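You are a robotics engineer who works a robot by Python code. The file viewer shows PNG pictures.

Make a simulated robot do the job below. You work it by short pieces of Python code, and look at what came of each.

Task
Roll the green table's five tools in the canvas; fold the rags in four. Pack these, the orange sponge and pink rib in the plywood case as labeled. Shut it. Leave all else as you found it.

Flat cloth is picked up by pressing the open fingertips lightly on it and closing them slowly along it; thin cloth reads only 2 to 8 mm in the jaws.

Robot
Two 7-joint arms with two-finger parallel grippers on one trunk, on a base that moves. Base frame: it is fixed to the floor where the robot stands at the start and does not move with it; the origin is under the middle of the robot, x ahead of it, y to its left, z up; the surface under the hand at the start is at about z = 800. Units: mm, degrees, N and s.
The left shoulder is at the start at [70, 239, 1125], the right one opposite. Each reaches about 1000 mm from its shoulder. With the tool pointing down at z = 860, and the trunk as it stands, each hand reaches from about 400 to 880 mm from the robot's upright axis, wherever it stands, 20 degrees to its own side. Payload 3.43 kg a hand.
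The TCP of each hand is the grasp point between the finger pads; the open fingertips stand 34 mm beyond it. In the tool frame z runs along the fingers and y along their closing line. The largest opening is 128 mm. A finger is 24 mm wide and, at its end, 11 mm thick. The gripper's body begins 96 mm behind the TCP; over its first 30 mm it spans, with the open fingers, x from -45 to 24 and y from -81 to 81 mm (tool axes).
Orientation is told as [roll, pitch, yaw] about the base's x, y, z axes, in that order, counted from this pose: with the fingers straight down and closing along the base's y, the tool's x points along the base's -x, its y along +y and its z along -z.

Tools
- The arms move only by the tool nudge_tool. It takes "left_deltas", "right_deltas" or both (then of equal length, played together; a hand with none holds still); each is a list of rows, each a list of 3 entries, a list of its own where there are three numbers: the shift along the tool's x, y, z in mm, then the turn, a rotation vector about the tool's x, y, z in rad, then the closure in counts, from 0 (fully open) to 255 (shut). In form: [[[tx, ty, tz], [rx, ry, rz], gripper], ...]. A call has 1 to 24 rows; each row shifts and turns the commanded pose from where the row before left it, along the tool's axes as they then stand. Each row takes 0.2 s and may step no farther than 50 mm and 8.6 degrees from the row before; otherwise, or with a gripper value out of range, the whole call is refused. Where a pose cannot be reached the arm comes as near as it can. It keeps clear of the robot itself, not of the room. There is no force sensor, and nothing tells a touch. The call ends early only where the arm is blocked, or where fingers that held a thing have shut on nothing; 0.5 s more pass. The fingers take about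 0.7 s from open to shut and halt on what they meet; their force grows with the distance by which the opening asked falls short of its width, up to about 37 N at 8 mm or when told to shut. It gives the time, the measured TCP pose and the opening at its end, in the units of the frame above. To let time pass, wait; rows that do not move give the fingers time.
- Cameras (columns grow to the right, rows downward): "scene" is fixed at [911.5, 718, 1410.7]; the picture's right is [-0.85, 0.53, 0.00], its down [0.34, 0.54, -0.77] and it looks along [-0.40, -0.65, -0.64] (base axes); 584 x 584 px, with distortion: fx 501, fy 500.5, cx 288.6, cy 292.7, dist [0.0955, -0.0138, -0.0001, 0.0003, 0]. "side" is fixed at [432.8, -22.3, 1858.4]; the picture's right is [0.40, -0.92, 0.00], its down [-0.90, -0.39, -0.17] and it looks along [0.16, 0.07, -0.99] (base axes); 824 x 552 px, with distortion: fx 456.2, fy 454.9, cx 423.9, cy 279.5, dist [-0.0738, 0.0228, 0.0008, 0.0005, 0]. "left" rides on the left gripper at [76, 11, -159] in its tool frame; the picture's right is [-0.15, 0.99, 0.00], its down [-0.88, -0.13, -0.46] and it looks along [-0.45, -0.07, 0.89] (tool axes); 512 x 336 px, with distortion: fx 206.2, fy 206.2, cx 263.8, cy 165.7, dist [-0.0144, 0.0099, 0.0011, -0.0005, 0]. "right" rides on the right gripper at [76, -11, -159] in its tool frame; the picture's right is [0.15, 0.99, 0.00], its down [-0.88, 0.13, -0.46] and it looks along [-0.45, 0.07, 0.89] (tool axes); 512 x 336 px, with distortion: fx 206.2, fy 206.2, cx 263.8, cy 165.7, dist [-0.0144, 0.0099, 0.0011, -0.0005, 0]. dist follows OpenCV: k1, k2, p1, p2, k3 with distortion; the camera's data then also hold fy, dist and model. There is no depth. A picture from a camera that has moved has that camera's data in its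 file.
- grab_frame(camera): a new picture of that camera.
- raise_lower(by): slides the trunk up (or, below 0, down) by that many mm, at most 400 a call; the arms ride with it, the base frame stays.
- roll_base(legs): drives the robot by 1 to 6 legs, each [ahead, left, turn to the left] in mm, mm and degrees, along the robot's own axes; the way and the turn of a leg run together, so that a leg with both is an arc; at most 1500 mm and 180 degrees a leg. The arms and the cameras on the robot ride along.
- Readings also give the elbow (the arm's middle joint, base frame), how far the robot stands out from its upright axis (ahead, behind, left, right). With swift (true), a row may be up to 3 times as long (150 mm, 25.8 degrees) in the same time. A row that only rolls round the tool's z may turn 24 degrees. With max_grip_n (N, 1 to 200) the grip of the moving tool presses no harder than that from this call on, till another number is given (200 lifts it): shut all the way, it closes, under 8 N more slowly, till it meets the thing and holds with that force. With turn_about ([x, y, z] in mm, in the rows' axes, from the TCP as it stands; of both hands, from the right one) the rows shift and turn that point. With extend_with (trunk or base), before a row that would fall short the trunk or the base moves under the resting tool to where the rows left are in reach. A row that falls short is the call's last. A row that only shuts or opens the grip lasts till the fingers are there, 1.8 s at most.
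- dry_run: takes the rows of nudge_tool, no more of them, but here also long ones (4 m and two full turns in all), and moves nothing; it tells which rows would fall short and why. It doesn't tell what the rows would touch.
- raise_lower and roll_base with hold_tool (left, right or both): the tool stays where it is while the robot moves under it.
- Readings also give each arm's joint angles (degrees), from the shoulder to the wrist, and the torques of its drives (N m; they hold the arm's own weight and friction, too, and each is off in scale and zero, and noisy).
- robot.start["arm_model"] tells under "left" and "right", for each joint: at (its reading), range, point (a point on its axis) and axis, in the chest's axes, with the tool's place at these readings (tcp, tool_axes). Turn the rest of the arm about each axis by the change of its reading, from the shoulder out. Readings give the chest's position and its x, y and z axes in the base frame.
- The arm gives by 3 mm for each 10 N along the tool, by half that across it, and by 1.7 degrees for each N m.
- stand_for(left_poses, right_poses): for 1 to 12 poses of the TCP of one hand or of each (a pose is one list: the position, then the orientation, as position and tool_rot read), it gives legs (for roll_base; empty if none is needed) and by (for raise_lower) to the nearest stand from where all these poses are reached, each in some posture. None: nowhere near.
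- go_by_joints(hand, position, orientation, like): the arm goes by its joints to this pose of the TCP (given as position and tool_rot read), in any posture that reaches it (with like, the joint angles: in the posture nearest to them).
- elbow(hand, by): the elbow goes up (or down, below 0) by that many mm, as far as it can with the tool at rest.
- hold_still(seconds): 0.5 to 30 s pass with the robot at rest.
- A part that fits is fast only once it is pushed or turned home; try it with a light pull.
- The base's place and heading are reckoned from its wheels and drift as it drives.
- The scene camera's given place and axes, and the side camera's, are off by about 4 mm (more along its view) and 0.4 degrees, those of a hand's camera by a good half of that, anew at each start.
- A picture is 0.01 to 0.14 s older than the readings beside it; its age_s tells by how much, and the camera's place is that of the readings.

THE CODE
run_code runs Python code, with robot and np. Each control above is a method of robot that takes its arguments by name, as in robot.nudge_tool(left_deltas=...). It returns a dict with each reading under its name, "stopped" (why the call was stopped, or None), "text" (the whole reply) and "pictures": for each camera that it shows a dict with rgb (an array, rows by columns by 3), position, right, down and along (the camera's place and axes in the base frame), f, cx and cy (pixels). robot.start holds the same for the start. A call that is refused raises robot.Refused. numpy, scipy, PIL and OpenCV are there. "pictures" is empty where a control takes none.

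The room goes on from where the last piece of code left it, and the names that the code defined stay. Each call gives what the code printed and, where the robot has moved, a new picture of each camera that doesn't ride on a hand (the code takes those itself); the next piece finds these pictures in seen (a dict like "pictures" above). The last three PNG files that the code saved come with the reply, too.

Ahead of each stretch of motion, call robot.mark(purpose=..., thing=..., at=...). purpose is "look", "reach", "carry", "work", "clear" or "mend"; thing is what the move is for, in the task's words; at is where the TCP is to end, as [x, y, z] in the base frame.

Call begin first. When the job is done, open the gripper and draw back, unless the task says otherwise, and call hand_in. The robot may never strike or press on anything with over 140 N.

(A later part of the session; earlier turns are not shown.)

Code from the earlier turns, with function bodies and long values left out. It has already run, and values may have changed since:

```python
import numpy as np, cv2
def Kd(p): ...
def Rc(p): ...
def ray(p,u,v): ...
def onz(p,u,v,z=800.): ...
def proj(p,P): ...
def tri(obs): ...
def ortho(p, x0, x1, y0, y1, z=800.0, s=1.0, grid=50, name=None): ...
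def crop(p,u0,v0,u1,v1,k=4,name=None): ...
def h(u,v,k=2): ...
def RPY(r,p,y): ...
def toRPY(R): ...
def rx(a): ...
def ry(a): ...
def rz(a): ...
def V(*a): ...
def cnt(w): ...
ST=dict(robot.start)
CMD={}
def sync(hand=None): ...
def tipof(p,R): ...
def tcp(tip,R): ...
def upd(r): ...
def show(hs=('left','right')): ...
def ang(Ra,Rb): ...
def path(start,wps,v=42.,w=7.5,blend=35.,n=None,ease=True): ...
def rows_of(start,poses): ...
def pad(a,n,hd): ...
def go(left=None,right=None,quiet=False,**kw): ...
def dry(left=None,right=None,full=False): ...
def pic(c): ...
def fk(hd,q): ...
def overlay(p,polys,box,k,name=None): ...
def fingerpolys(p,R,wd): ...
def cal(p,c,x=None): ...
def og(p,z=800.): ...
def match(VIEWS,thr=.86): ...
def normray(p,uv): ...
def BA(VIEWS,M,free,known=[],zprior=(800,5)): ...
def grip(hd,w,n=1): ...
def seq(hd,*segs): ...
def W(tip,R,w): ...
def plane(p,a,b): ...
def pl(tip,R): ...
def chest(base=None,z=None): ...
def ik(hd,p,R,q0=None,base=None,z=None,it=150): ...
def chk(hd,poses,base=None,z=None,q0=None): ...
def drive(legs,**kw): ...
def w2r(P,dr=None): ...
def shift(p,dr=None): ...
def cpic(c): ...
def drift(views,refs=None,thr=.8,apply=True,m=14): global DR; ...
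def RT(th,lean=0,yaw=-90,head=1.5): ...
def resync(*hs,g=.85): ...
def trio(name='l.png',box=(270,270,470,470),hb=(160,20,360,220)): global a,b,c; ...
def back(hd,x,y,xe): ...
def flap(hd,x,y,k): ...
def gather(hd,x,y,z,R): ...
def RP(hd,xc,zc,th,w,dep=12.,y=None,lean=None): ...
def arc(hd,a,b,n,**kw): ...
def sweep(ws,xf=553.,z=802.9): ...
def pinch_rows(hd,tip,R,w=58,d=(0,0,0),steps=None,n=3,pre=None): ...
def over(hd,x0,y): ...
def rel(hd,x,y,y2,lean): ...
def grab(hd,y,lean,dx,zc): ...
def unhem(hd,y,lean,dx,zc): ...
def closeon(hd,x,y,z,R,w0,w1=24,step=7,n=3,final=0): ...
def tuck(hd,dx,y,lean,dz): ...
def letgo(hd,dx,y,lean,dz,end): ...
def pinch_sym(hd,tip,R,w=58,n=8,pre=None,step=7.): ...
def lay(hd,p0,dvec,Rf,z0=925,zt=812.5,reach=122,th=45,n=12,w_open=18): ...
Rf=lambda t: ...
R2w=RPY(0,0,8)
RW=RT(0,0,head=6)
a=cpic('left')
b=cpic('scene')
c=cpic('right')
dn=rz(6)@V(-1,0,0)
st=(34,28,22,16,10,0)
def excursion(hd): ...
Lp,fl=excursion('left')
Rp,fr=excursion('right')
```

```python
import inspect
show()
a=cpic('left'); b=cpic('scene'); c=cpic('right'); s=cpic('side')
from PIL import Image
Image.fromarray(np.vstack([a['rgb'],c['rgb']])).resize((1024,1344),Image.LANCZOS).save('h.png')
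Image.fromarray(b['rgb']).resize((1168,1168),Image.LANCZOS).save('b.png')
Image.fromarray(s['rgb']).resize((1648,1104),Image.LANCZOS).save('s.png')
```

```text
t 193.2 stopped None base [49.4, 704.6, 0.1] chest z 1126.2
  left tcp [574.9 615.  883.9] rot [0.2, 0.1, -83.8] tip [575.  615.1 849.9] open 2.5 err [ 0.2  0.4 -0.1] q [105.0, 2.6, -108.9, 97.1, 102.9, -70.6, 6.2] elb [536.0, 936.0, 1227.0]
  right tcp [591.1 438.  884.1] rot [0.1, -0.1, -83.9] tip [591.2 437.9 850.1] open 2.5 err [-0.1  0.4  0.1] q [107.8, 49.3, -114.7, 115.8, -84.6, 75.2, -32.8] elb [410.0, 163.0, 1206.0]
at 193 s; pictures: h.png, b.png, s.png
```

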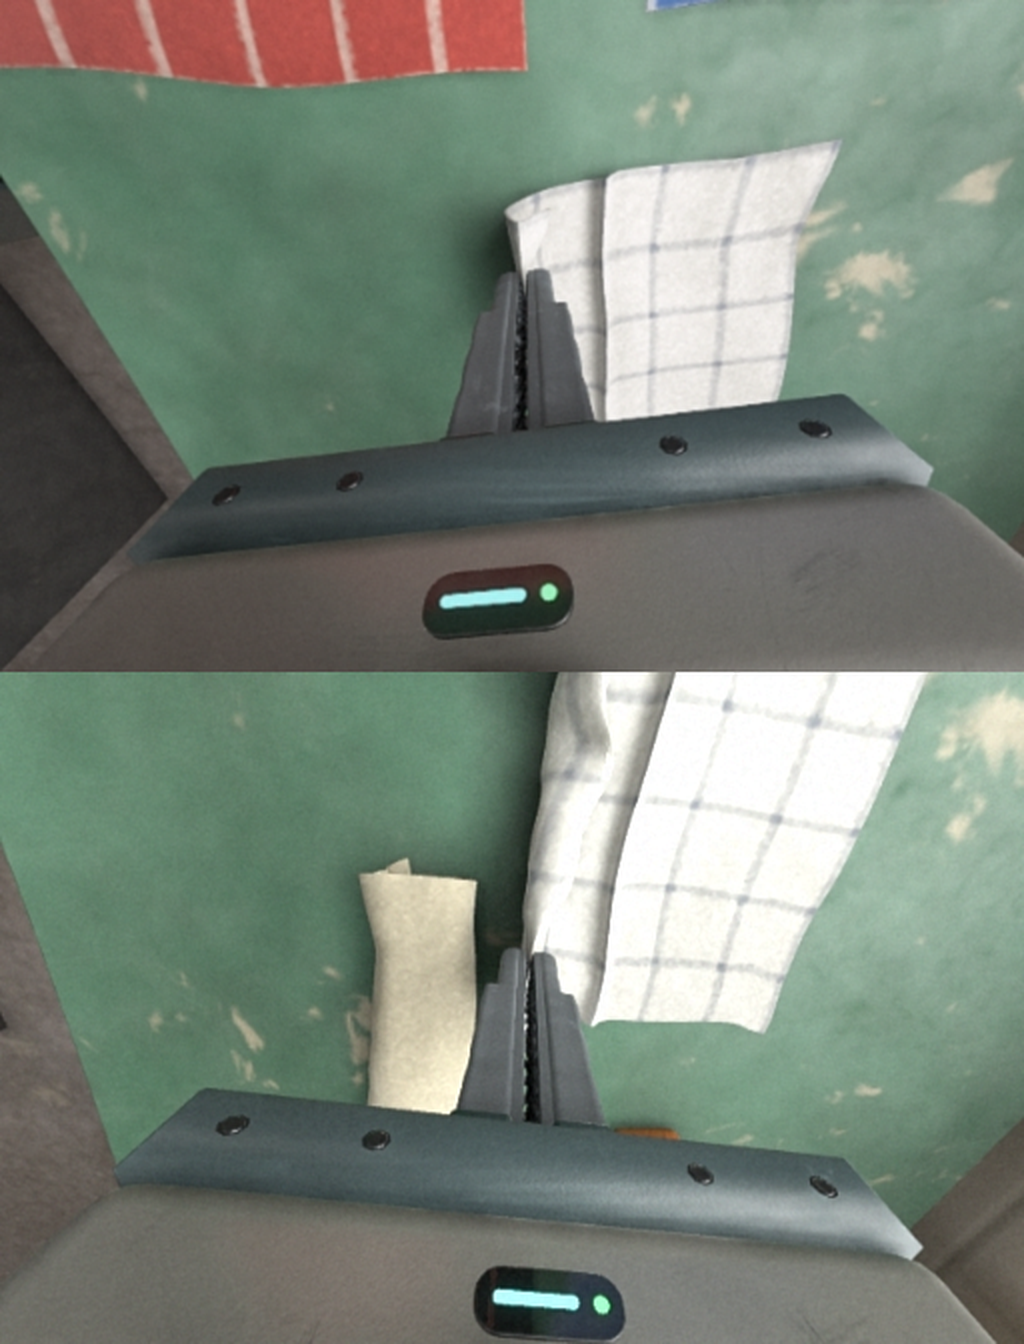

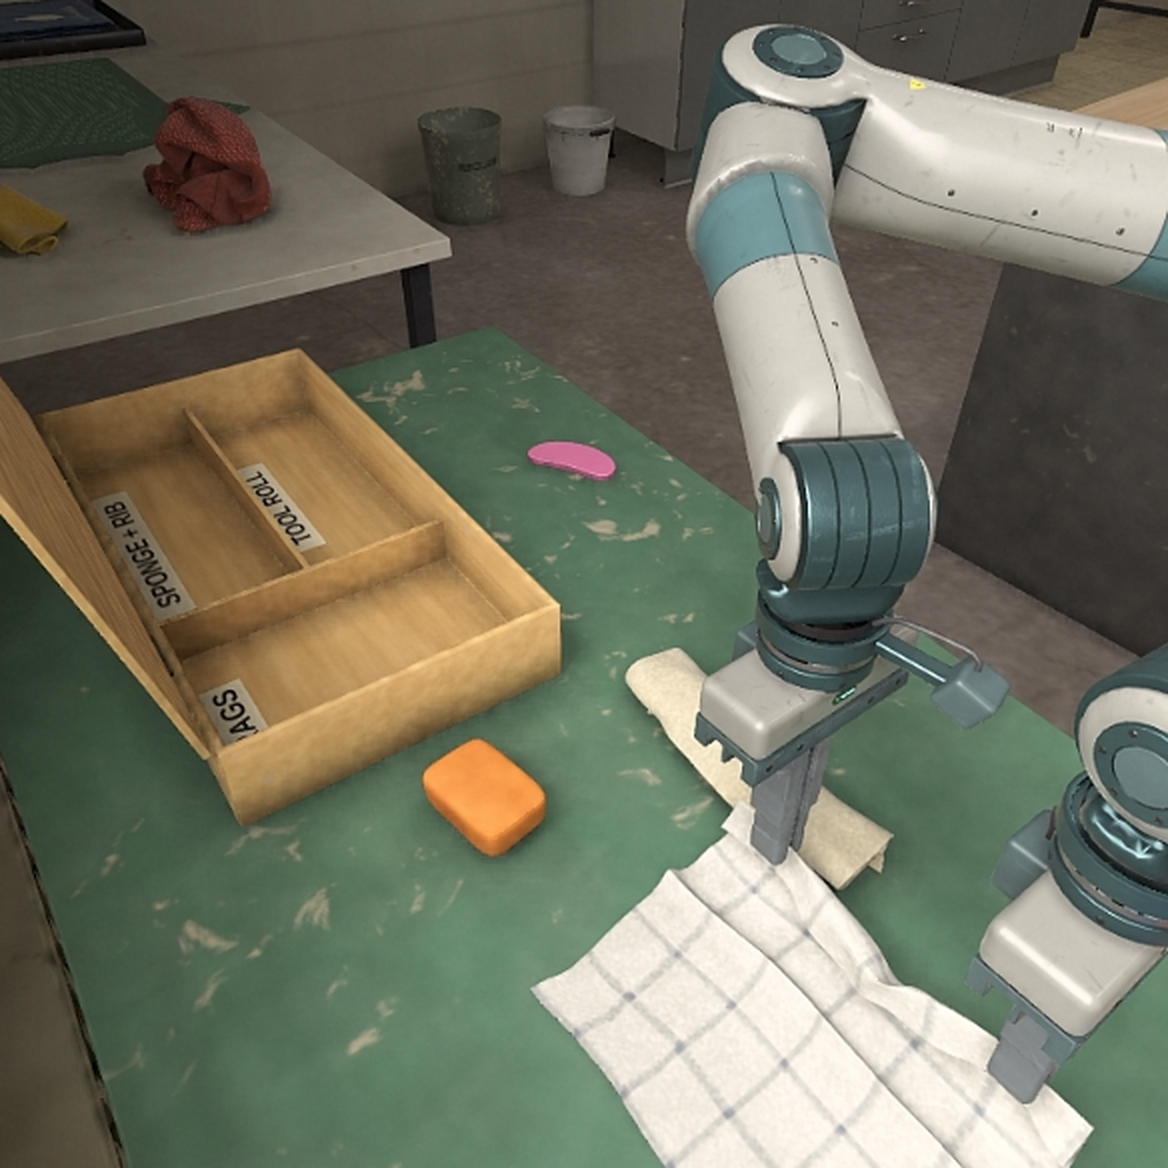

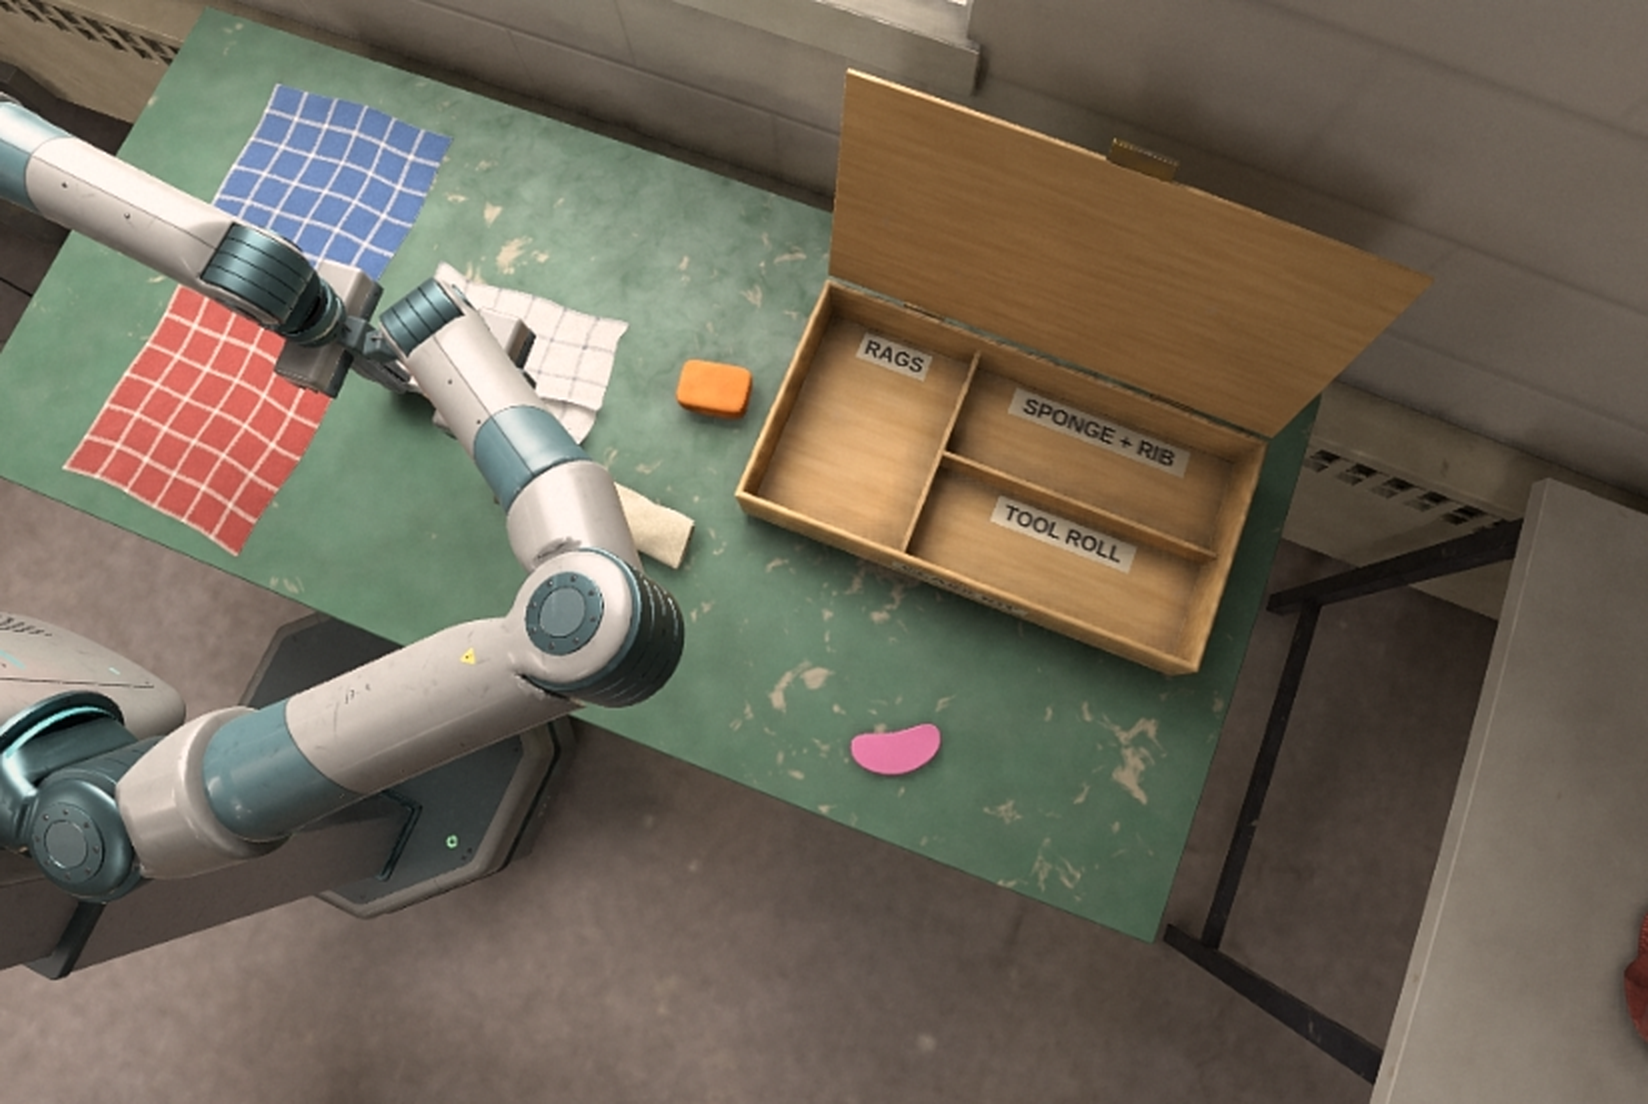

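```python
print(fl(0,850)[0],fr(0,850)[0],dn)
L=seq('left',('p',[fl(115,895),fl(75,940),fl(42,980)],dict(n=9,blend=25)))
R_=seq('right',('p',[fr(115,895),fr(75,940),fr(42,980)],dict(n=9,blend=25)))
dry(left=L,right=R_)
robot.mark(purpose='mend',thing='white rag',at=[float(v) for v in L[-1][0]])
go(left=L,right=R_)
def view4(name='v.png'):
    global a,b,c,s
    a=cpic('left'); b=cpic('scene'); c=cpic('right'); s=cpic('side')
    im=Image.new('RGB',(1900,1100))
    im.paste(Image.fromarray(a['rgb']).resize((838,550),Image.LANCZOS),(0,0))
    im.paste(Image.fromarray(c['rgb']).resize((838,550),Image.LANCZOS),(0,550))
    im.paste(Image.fromarray(b['rgb'][230:584,230:584]).resize((1062,1062),Image.LANCZOS),(838,0))
    im.save(name)
view4()
```

```text
(start, wps, v=42.0, w=7.5, blend=35.0, n=None, ease=True)
[723.8887453 630.3066389 884.       ] [740.3887453 453.3066389 884.       ] [-0.9945219  -0.10452846  0.        ]
every row is in reach
t 195.6 stopped None base [49.4, 704.6, 0.1] chest z 1126.1
  left tcp [ 682.1  626.3 1014. ] rot [0.1, 0.1, -83.8] tip [682.2 626.4 980. ] open 2.5 err [-0.   0.4  0. ] q [110.5, 1.8, -102.8, 73.4, 112.8, -84.8, -15.5] elb [523.0, 929.0, 1270.0]
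  right tcp [ 698.3  448.7 1013.9] rot [0.1, -0.1, -83.9] tip [698.4 448.6 979.9] open 2.5 err [-0.3 -0.2 -0.1] q [114.1, 39.2, -108.6, 90.7, -71.9, 87.0, -48.2] elb [443.0, 222.0, 1260.0]
at 197 s; pictures: scene, side, v.png
```

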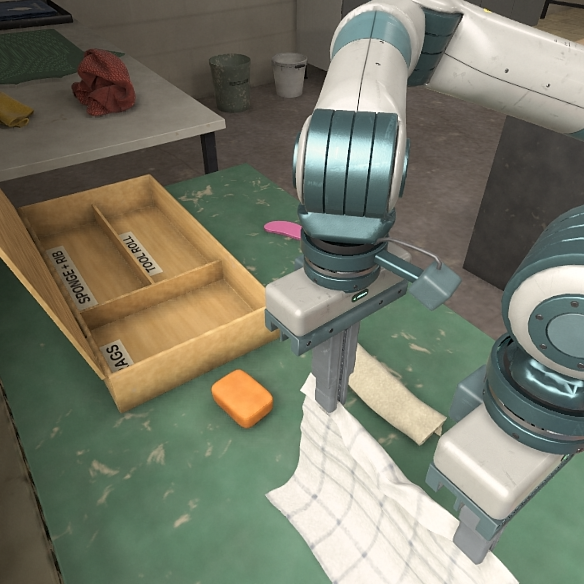

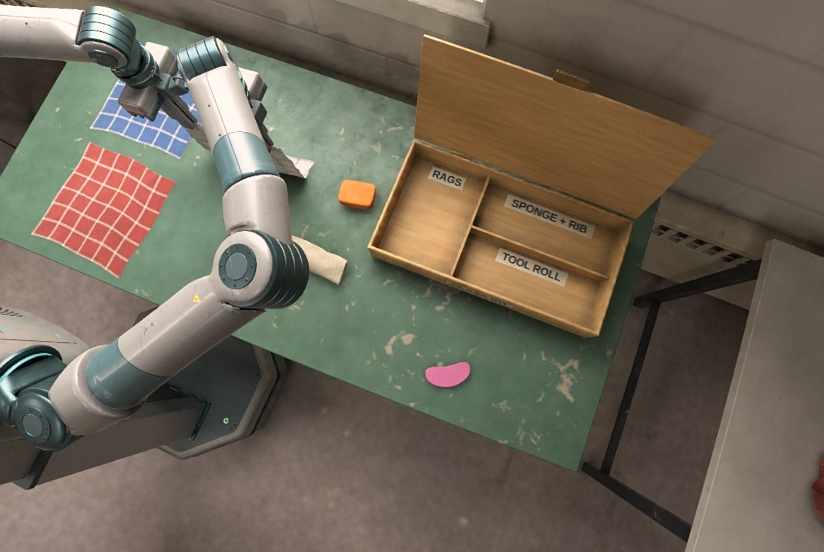

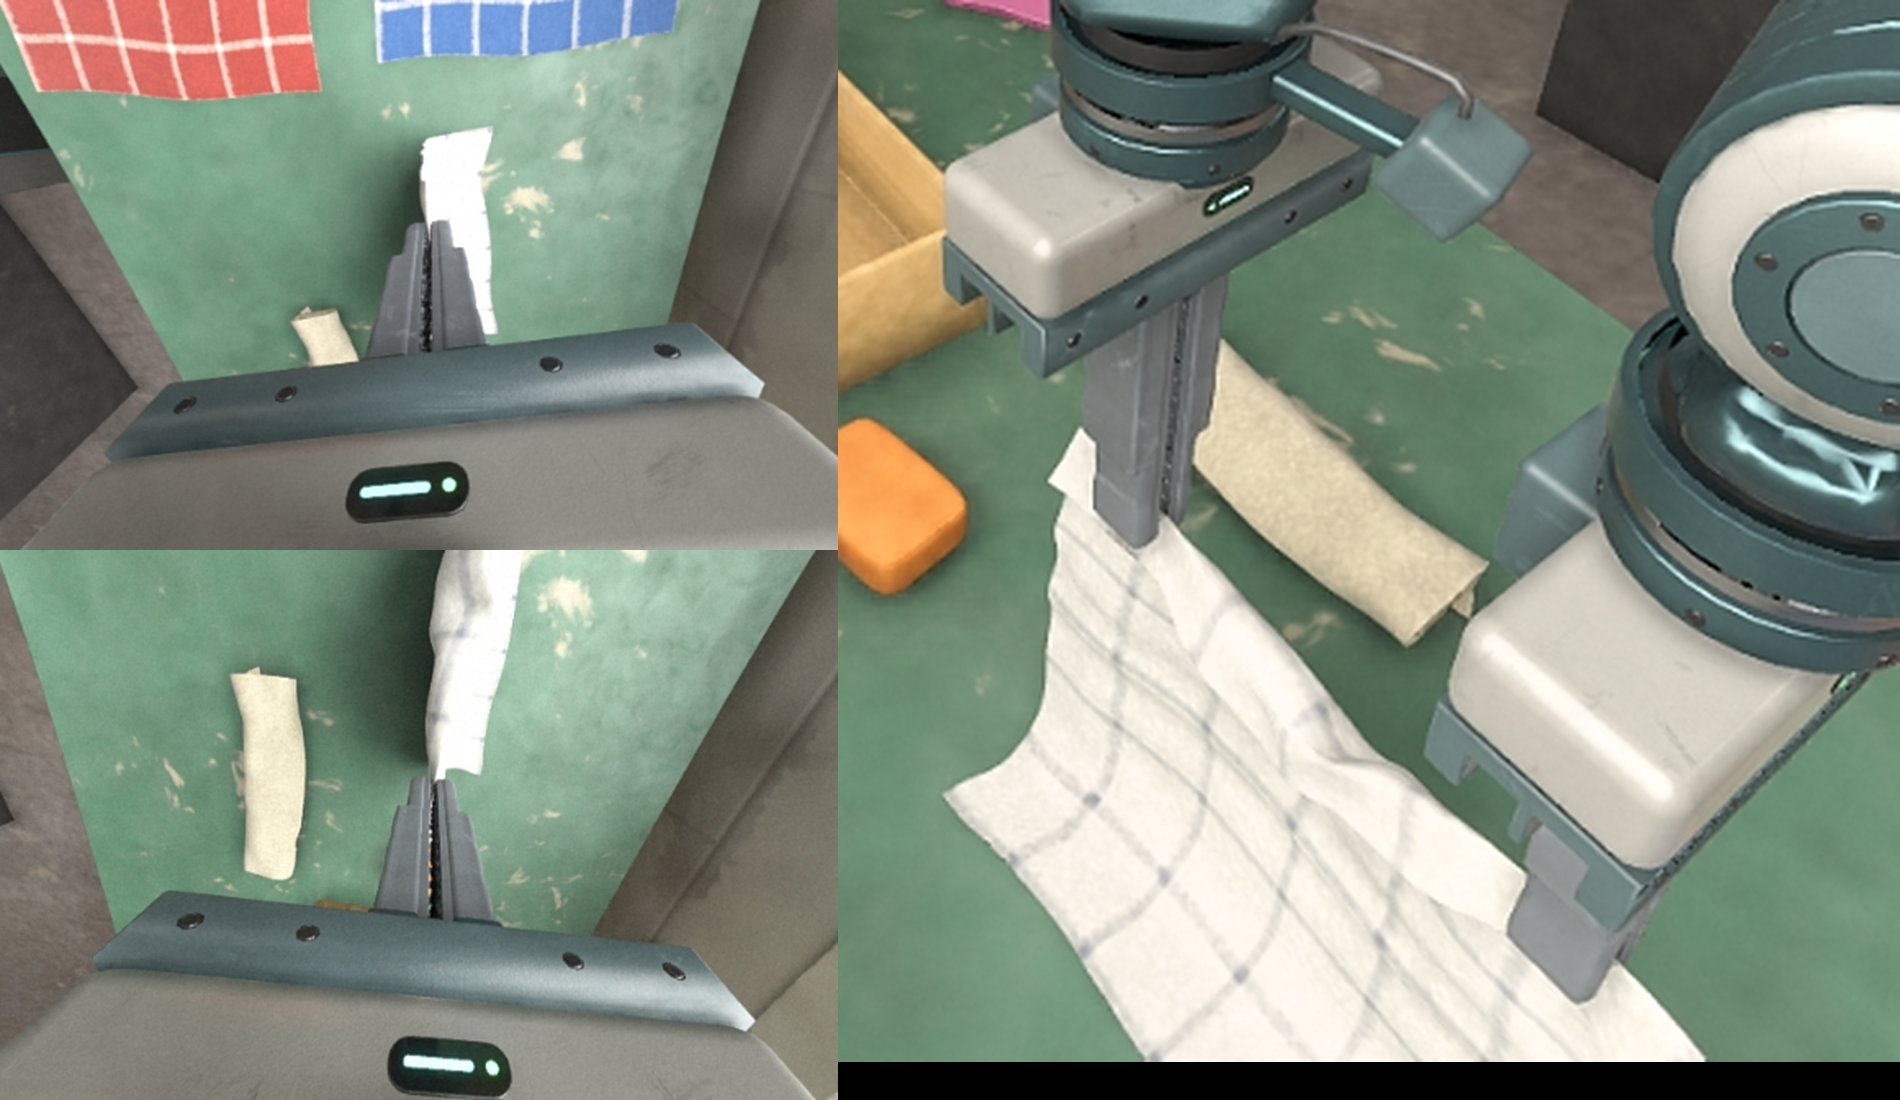

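```python
k=838/512
print('left corner',onz(a,493/k,127/k,801).round(1))
print('right corner scene',onz(b,230+(945-838)/3,230+796/3,801).round(1))
print('right corner side',onz(s,314,161,801).round(1))
print('right corner rcam',onz(c,482/k,(773-550)/k,801).round(1))
im=ortho(b,600,850,350,720,801,3,25,'o.png')
crop(b,250,360,560,584,5,'b.png')
```

```text
left corner [749.9 676.4 801. ]
right corner scene [766.6 417.2 801. ]
right corner side [766.4 415.3 801. ]
right corner rcam [768.5 416.8 801. ]
at 197 s; pictures: o.png, b.png
```

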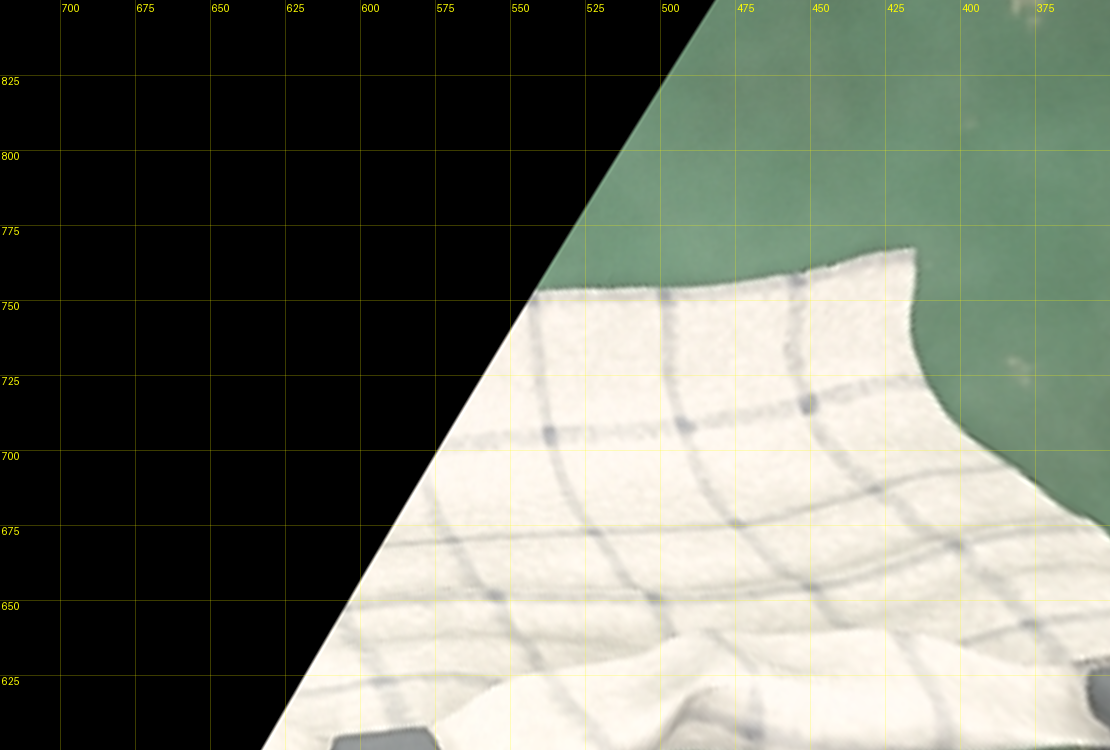

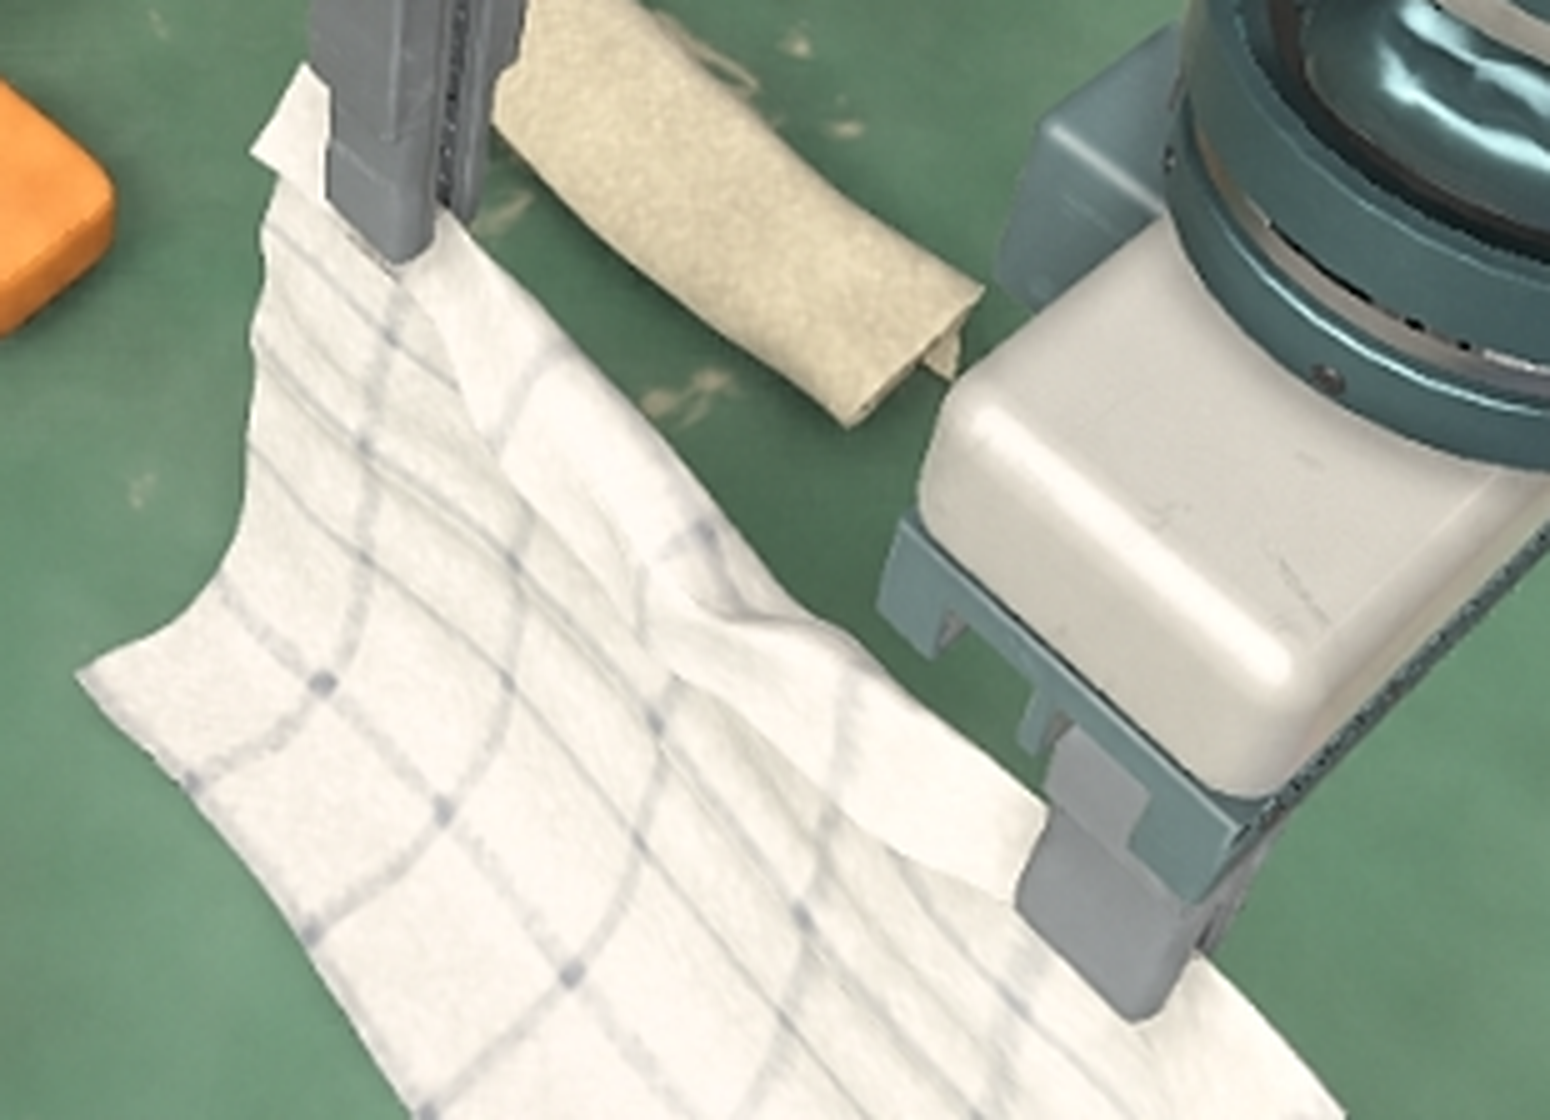

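```python
wp=[(82,940),(118,895),(122,872),(88,850),(50,828)]
L=seq('left',('p',[fl(*w) for w in wp]+[fl(41,812)],dict(n=18,blend=20)))
R_=seq('right',('p',[fr(w[0]+2,w[1]) for w in wp]+[fr(46,812)],dict(n=18,blend=20)))
robot.mark(purpose='work',thing='white rag',at=[float(v) for v in L[-1][0]])
go(left=L,right=R_)
view4()
```

```text
t 200.9 stopped None base [49.4, 704.6, 0.1] chest z 1125.4
  left tcp [683.6 626.2 846. ] rot [0.1, 0.1, -83.8] tip [683.7 626.3 812. ] open 2.5 err [0.5 0.2 0. ] q [98.2, 1.1, -109.9, 76.0, 102.9, -73.0, -12.2] elb [545.0, 925.0, 1176.0]
  right tcp [695.1 447.9 846.1] rot [0.1, -0.1, -83.9] tip [695.2 447.8 812.1] open 2.5 err [ 0.5 -0.6  0.1] q [101.2, 39.8, -113.9, 94.2, -82.7, 72.9, -44.6] elb [463.0, 218.0, 1180.0]
at 201 s; pictures: scene, side, v.png
```

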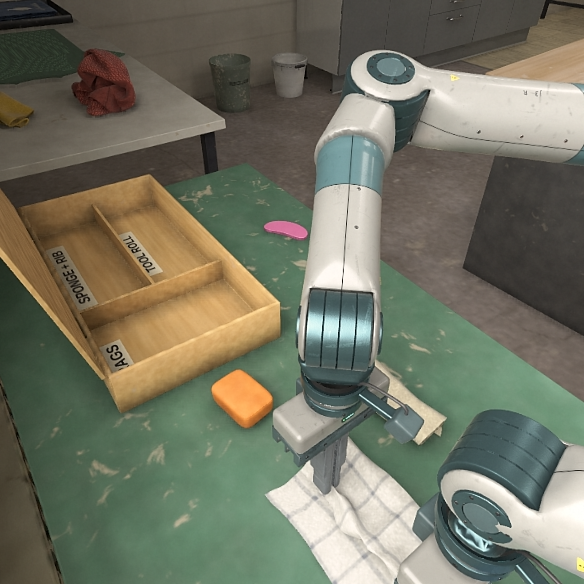

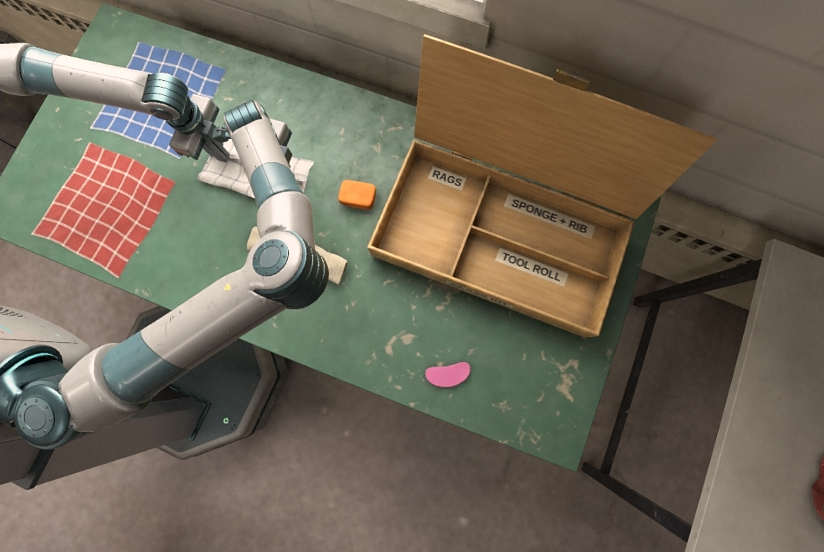

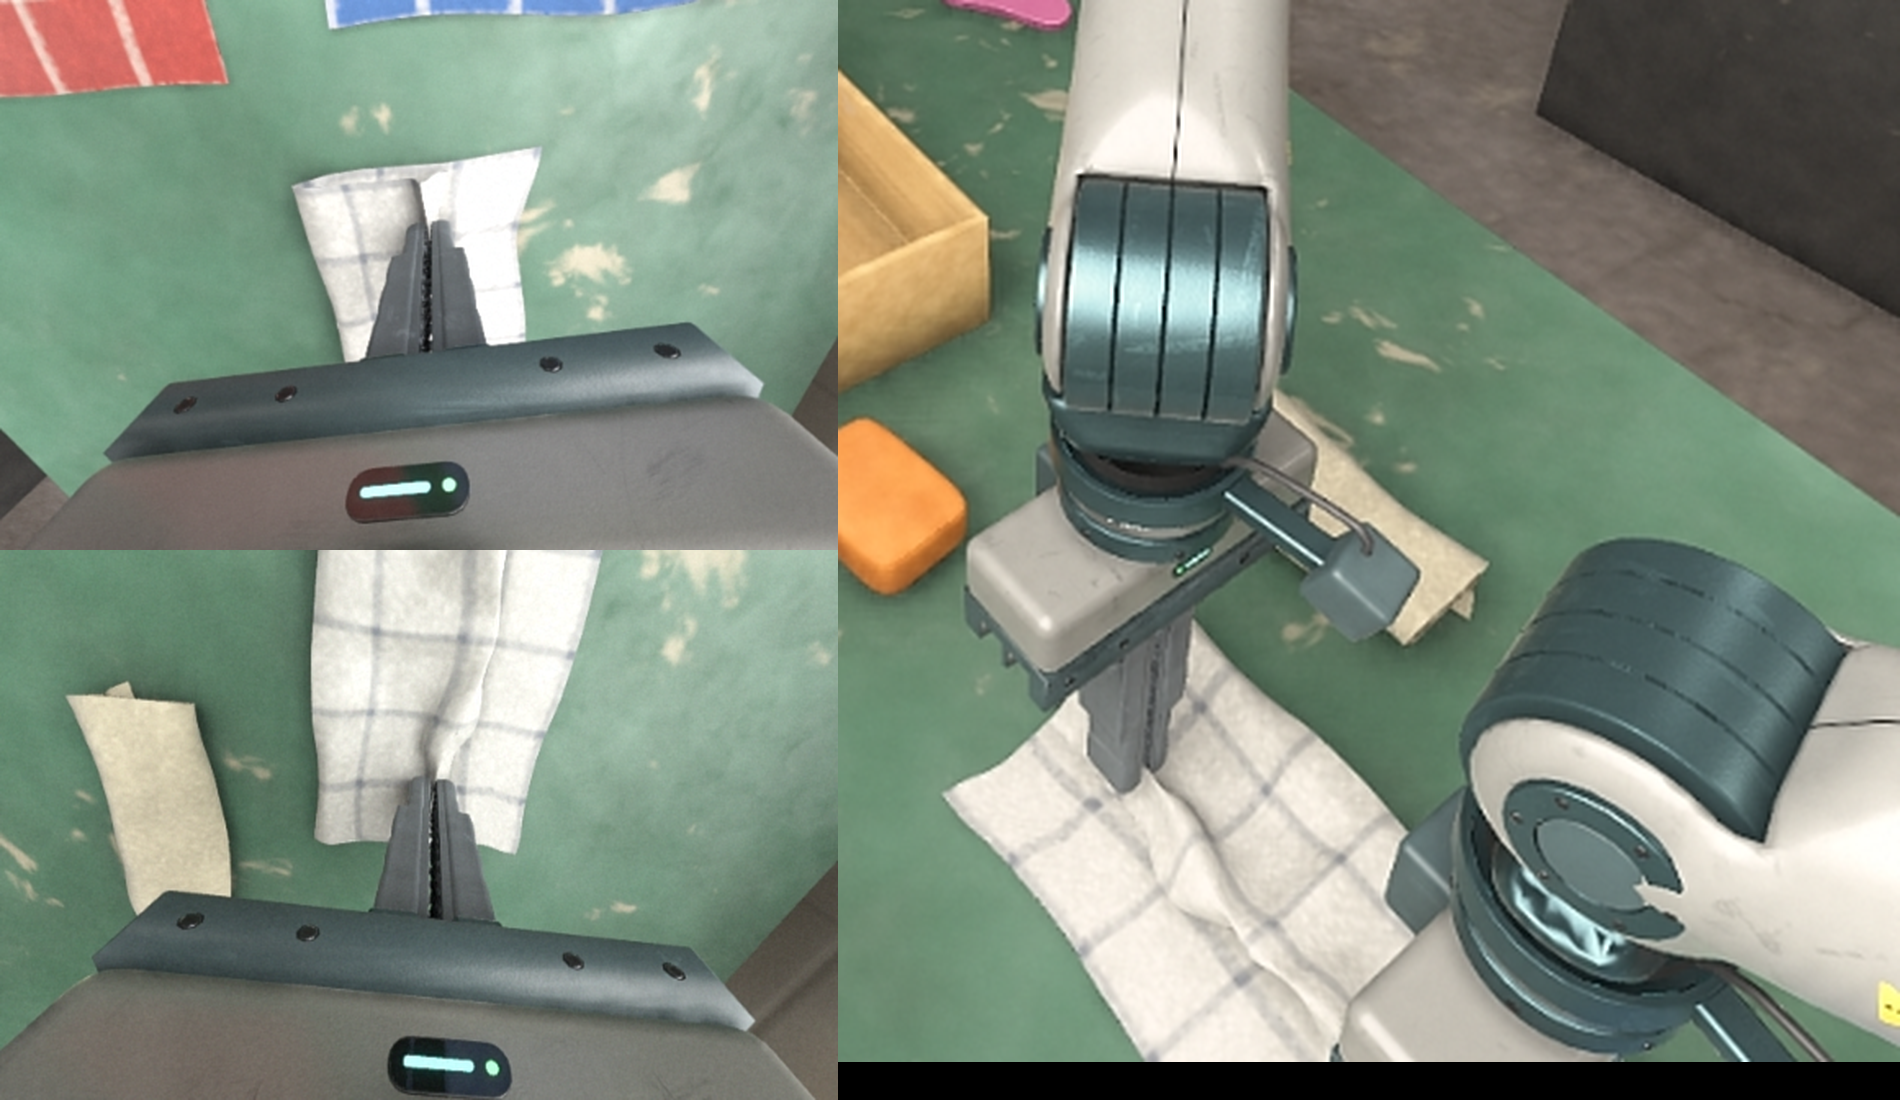

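```python
ims=[ortho(p,580,790,390,700,803,4,25) for p in (a,c,b)]
im=Image.new('RGB',(1240*2,840*2)); im.paste(ims[0],(0,0)); im.paste(ims[1],(1240,0)); im.paste(ims[2],(1240,840))
im.paste(crop(c,180,0,380,200,4),(200,860))
im.save('o.png')
```

```text
at 201 s; pictures: none, as the robot has not moved
```

View /o.png

```text
The path /o.png does not exist. Please provide a valid path.
```

```python
im.resize((1860,1260),Image.LANCZOS).save('o2.png')
```

```text
at 201 s; pictures: o2.png
```

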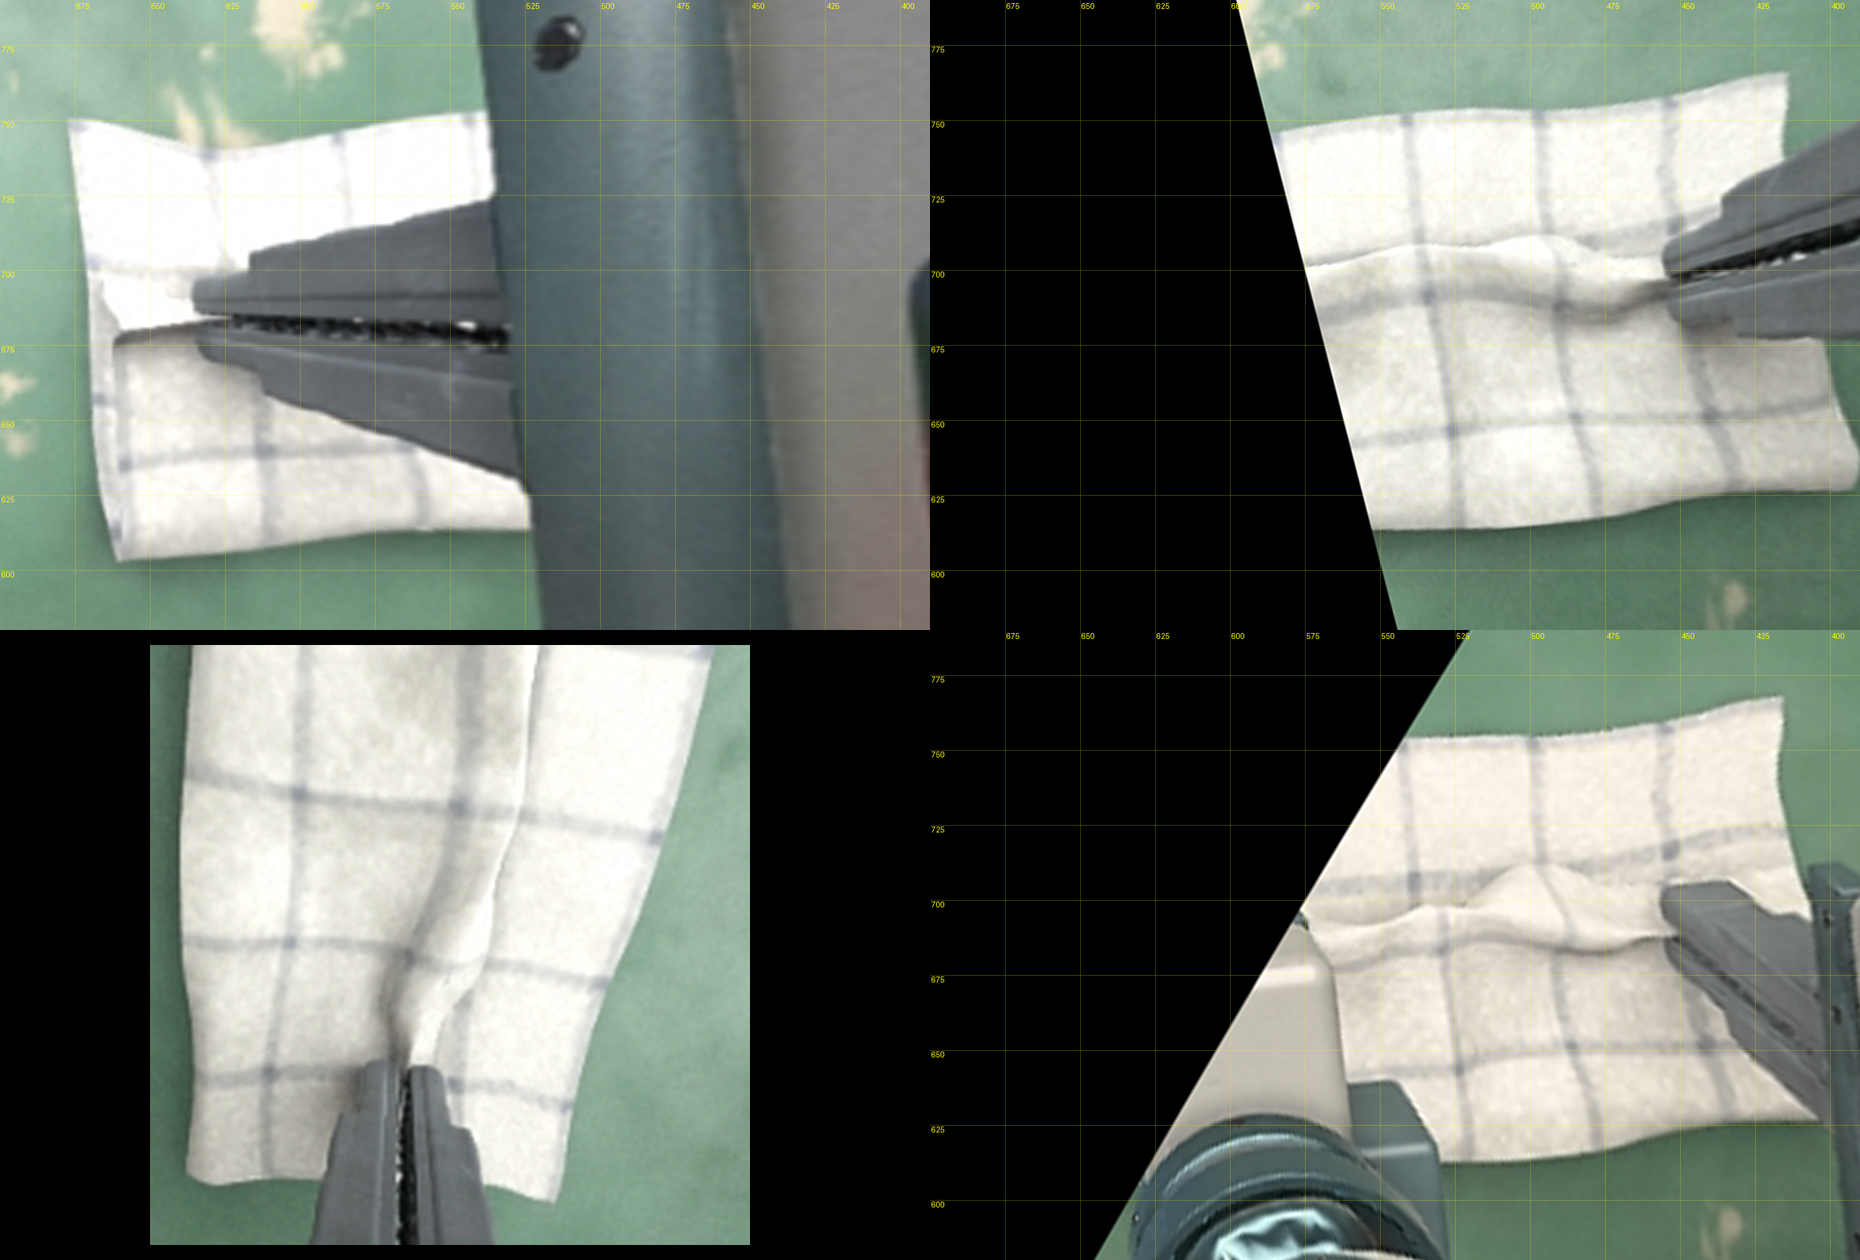

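```python
def revp(hd,f,s0):
    P=lambda s,z,w:(f(s,z)[0],f(s,z)[1],w)
    o=[P(s0+4,808,0),P(s0+8,803.5,0),P(s0+9,800.3,0),P(s0+9,800,0)]
    ws=[13,20,27,34,41,46]
    for i,w in enumerate(ws): o.append(P(s0+9-8*(i+1)/len(ws)-(w-3)/2,800+.1*i,w))
    s1=s0+1-21.5
    o+=[P(s1,800.6,46),P(s1,806,46),P(s1,825,46),P(s1,850,44),P(s1,865,42)]
    return o
L=revp('left',fl,41); R_=revp('right',fr,46)
robot.mark(purpose='work',thing='white rag',at=[float(v) for v in L[10][0]])
go(left=L[:11],right=R_[:11])
view4()
```

```text
t 203.2 stopped None base [49.4, 704.6, 0.1] chest z 1126.0
  left tcp [703.2 628.3 836.3] rot [-0.1, -0.1, -83.9] tip [703.1 628.2 802.3] open 46.1 err [-0.3  0.1  1.7] q [96.7, 0.1, -110.4, 70.7, 103.4, -73.0, -16.4] elb [546.0, 918.0, 1165.0]
  right tcp [714.  450.1 836.6] rot [0.0, 0.0, -83.9] tip [714.  450.1 802.6] open 45.5 err [-1.  -0.5  2. ] q [99.3, 37.8, -113.2, 89.3, -82.3, 72.6, -47.3] elb [473.0, 230.0, 1171.0]
at 203 s; pictures: scene, side, v.png
```

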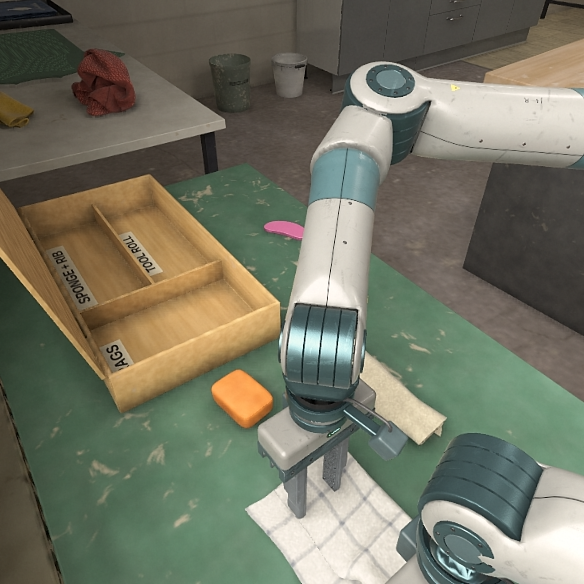

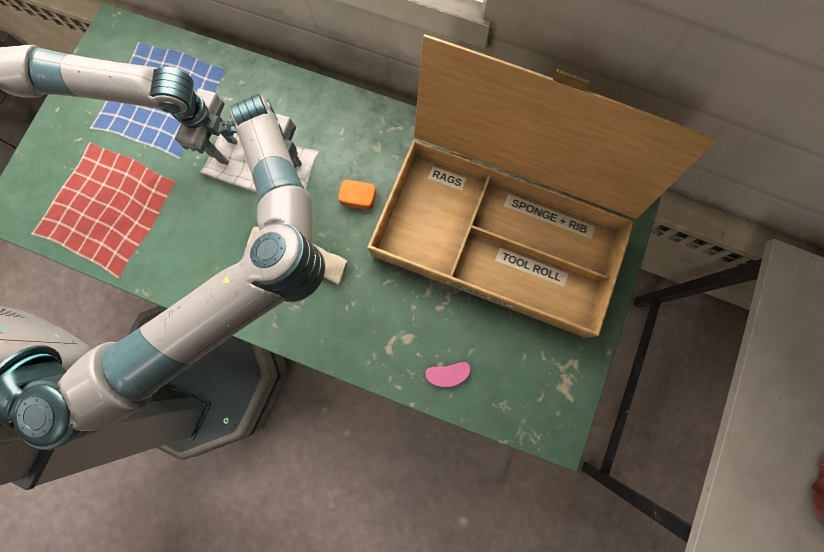

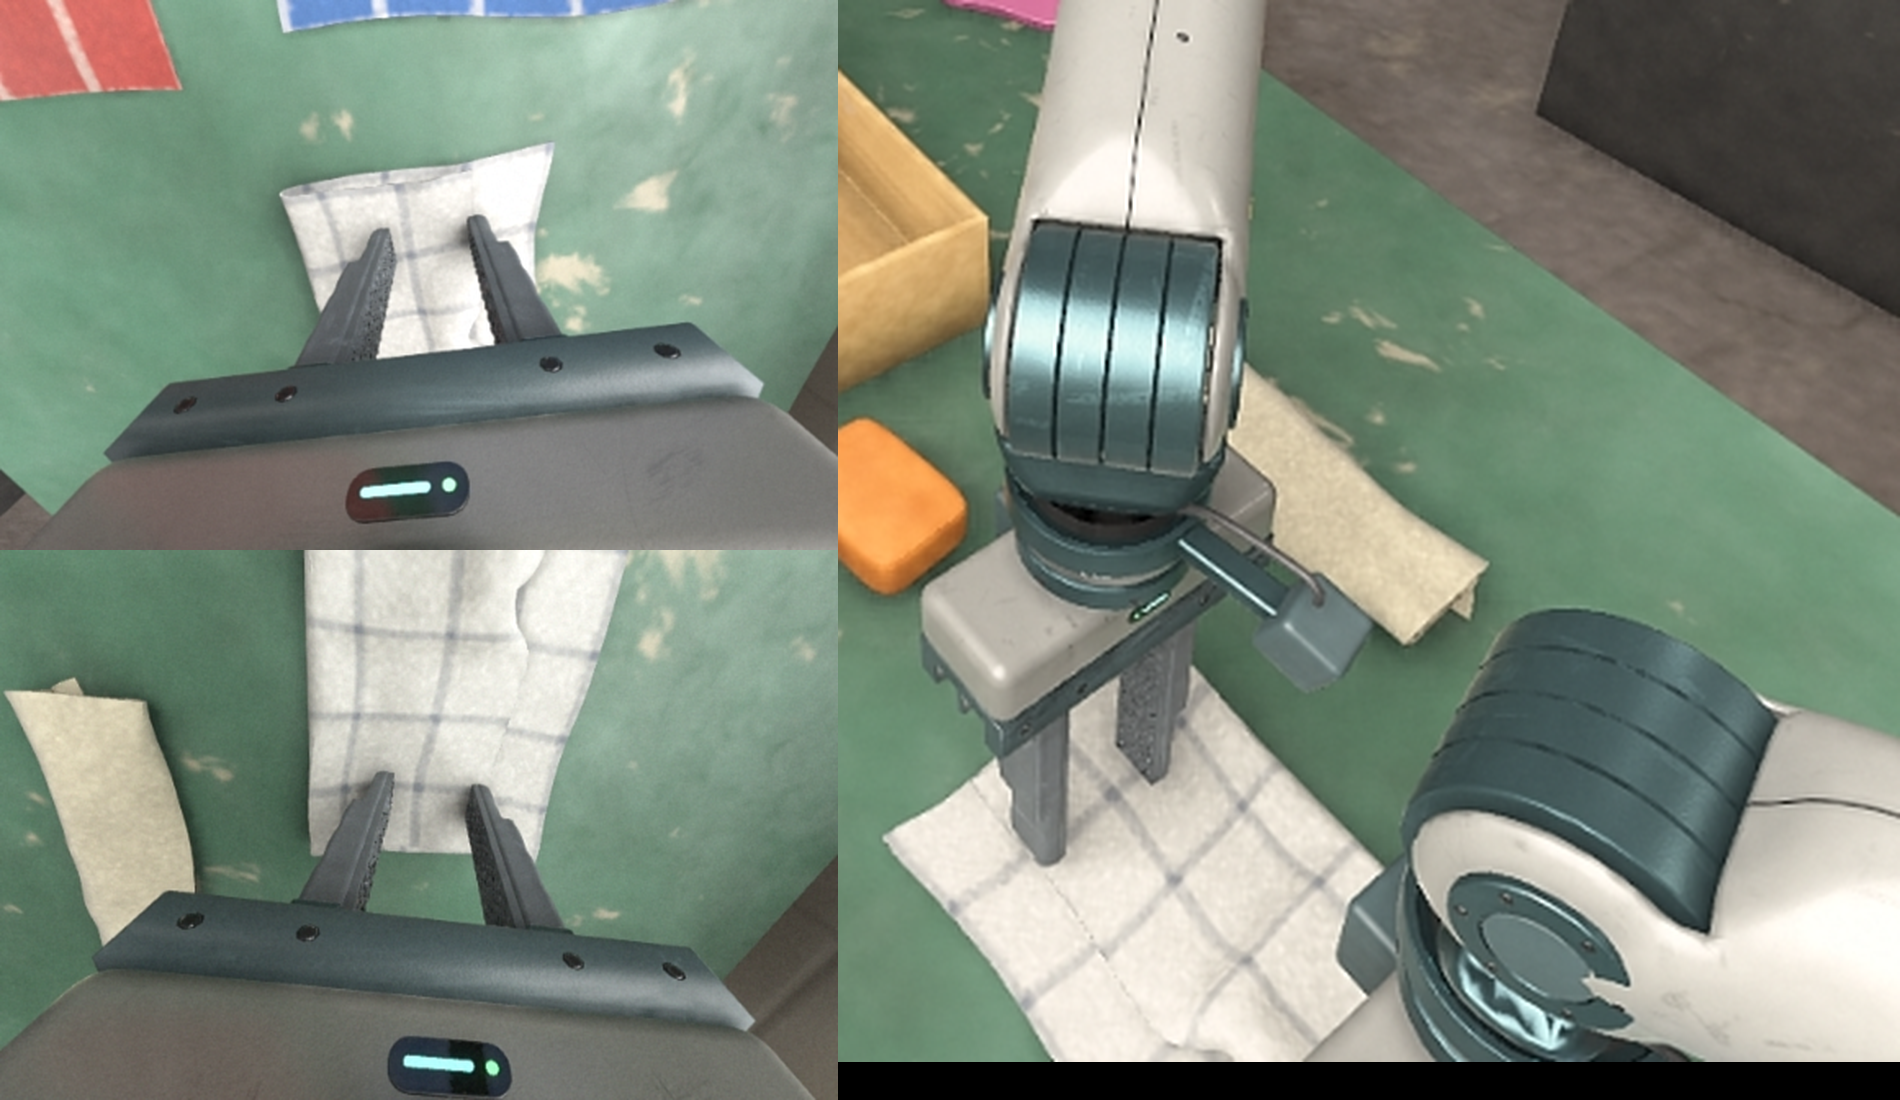

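```python
def enh(im,lo=150,hi=255):
    A=np.asarray(im).astype(float); A=np.clip((A-lo)/(hi-lo),0,1)*255; return Image.fromarray(A.astype(np.uint8))
ims=[ortho(p,590,810,380,700,802,2.9,25) for p in (a,c,b,s)]
w_,h_=ims[0].size
im=Image.new('RGB',(w_*2,h_*2))
for i,q in enumerate(ims): im.paste(enh(q,90),((i%2)*w_,(i//2)*h_))
im.save('o.png')
```

```text
at 203 s; pictures: o.png
```

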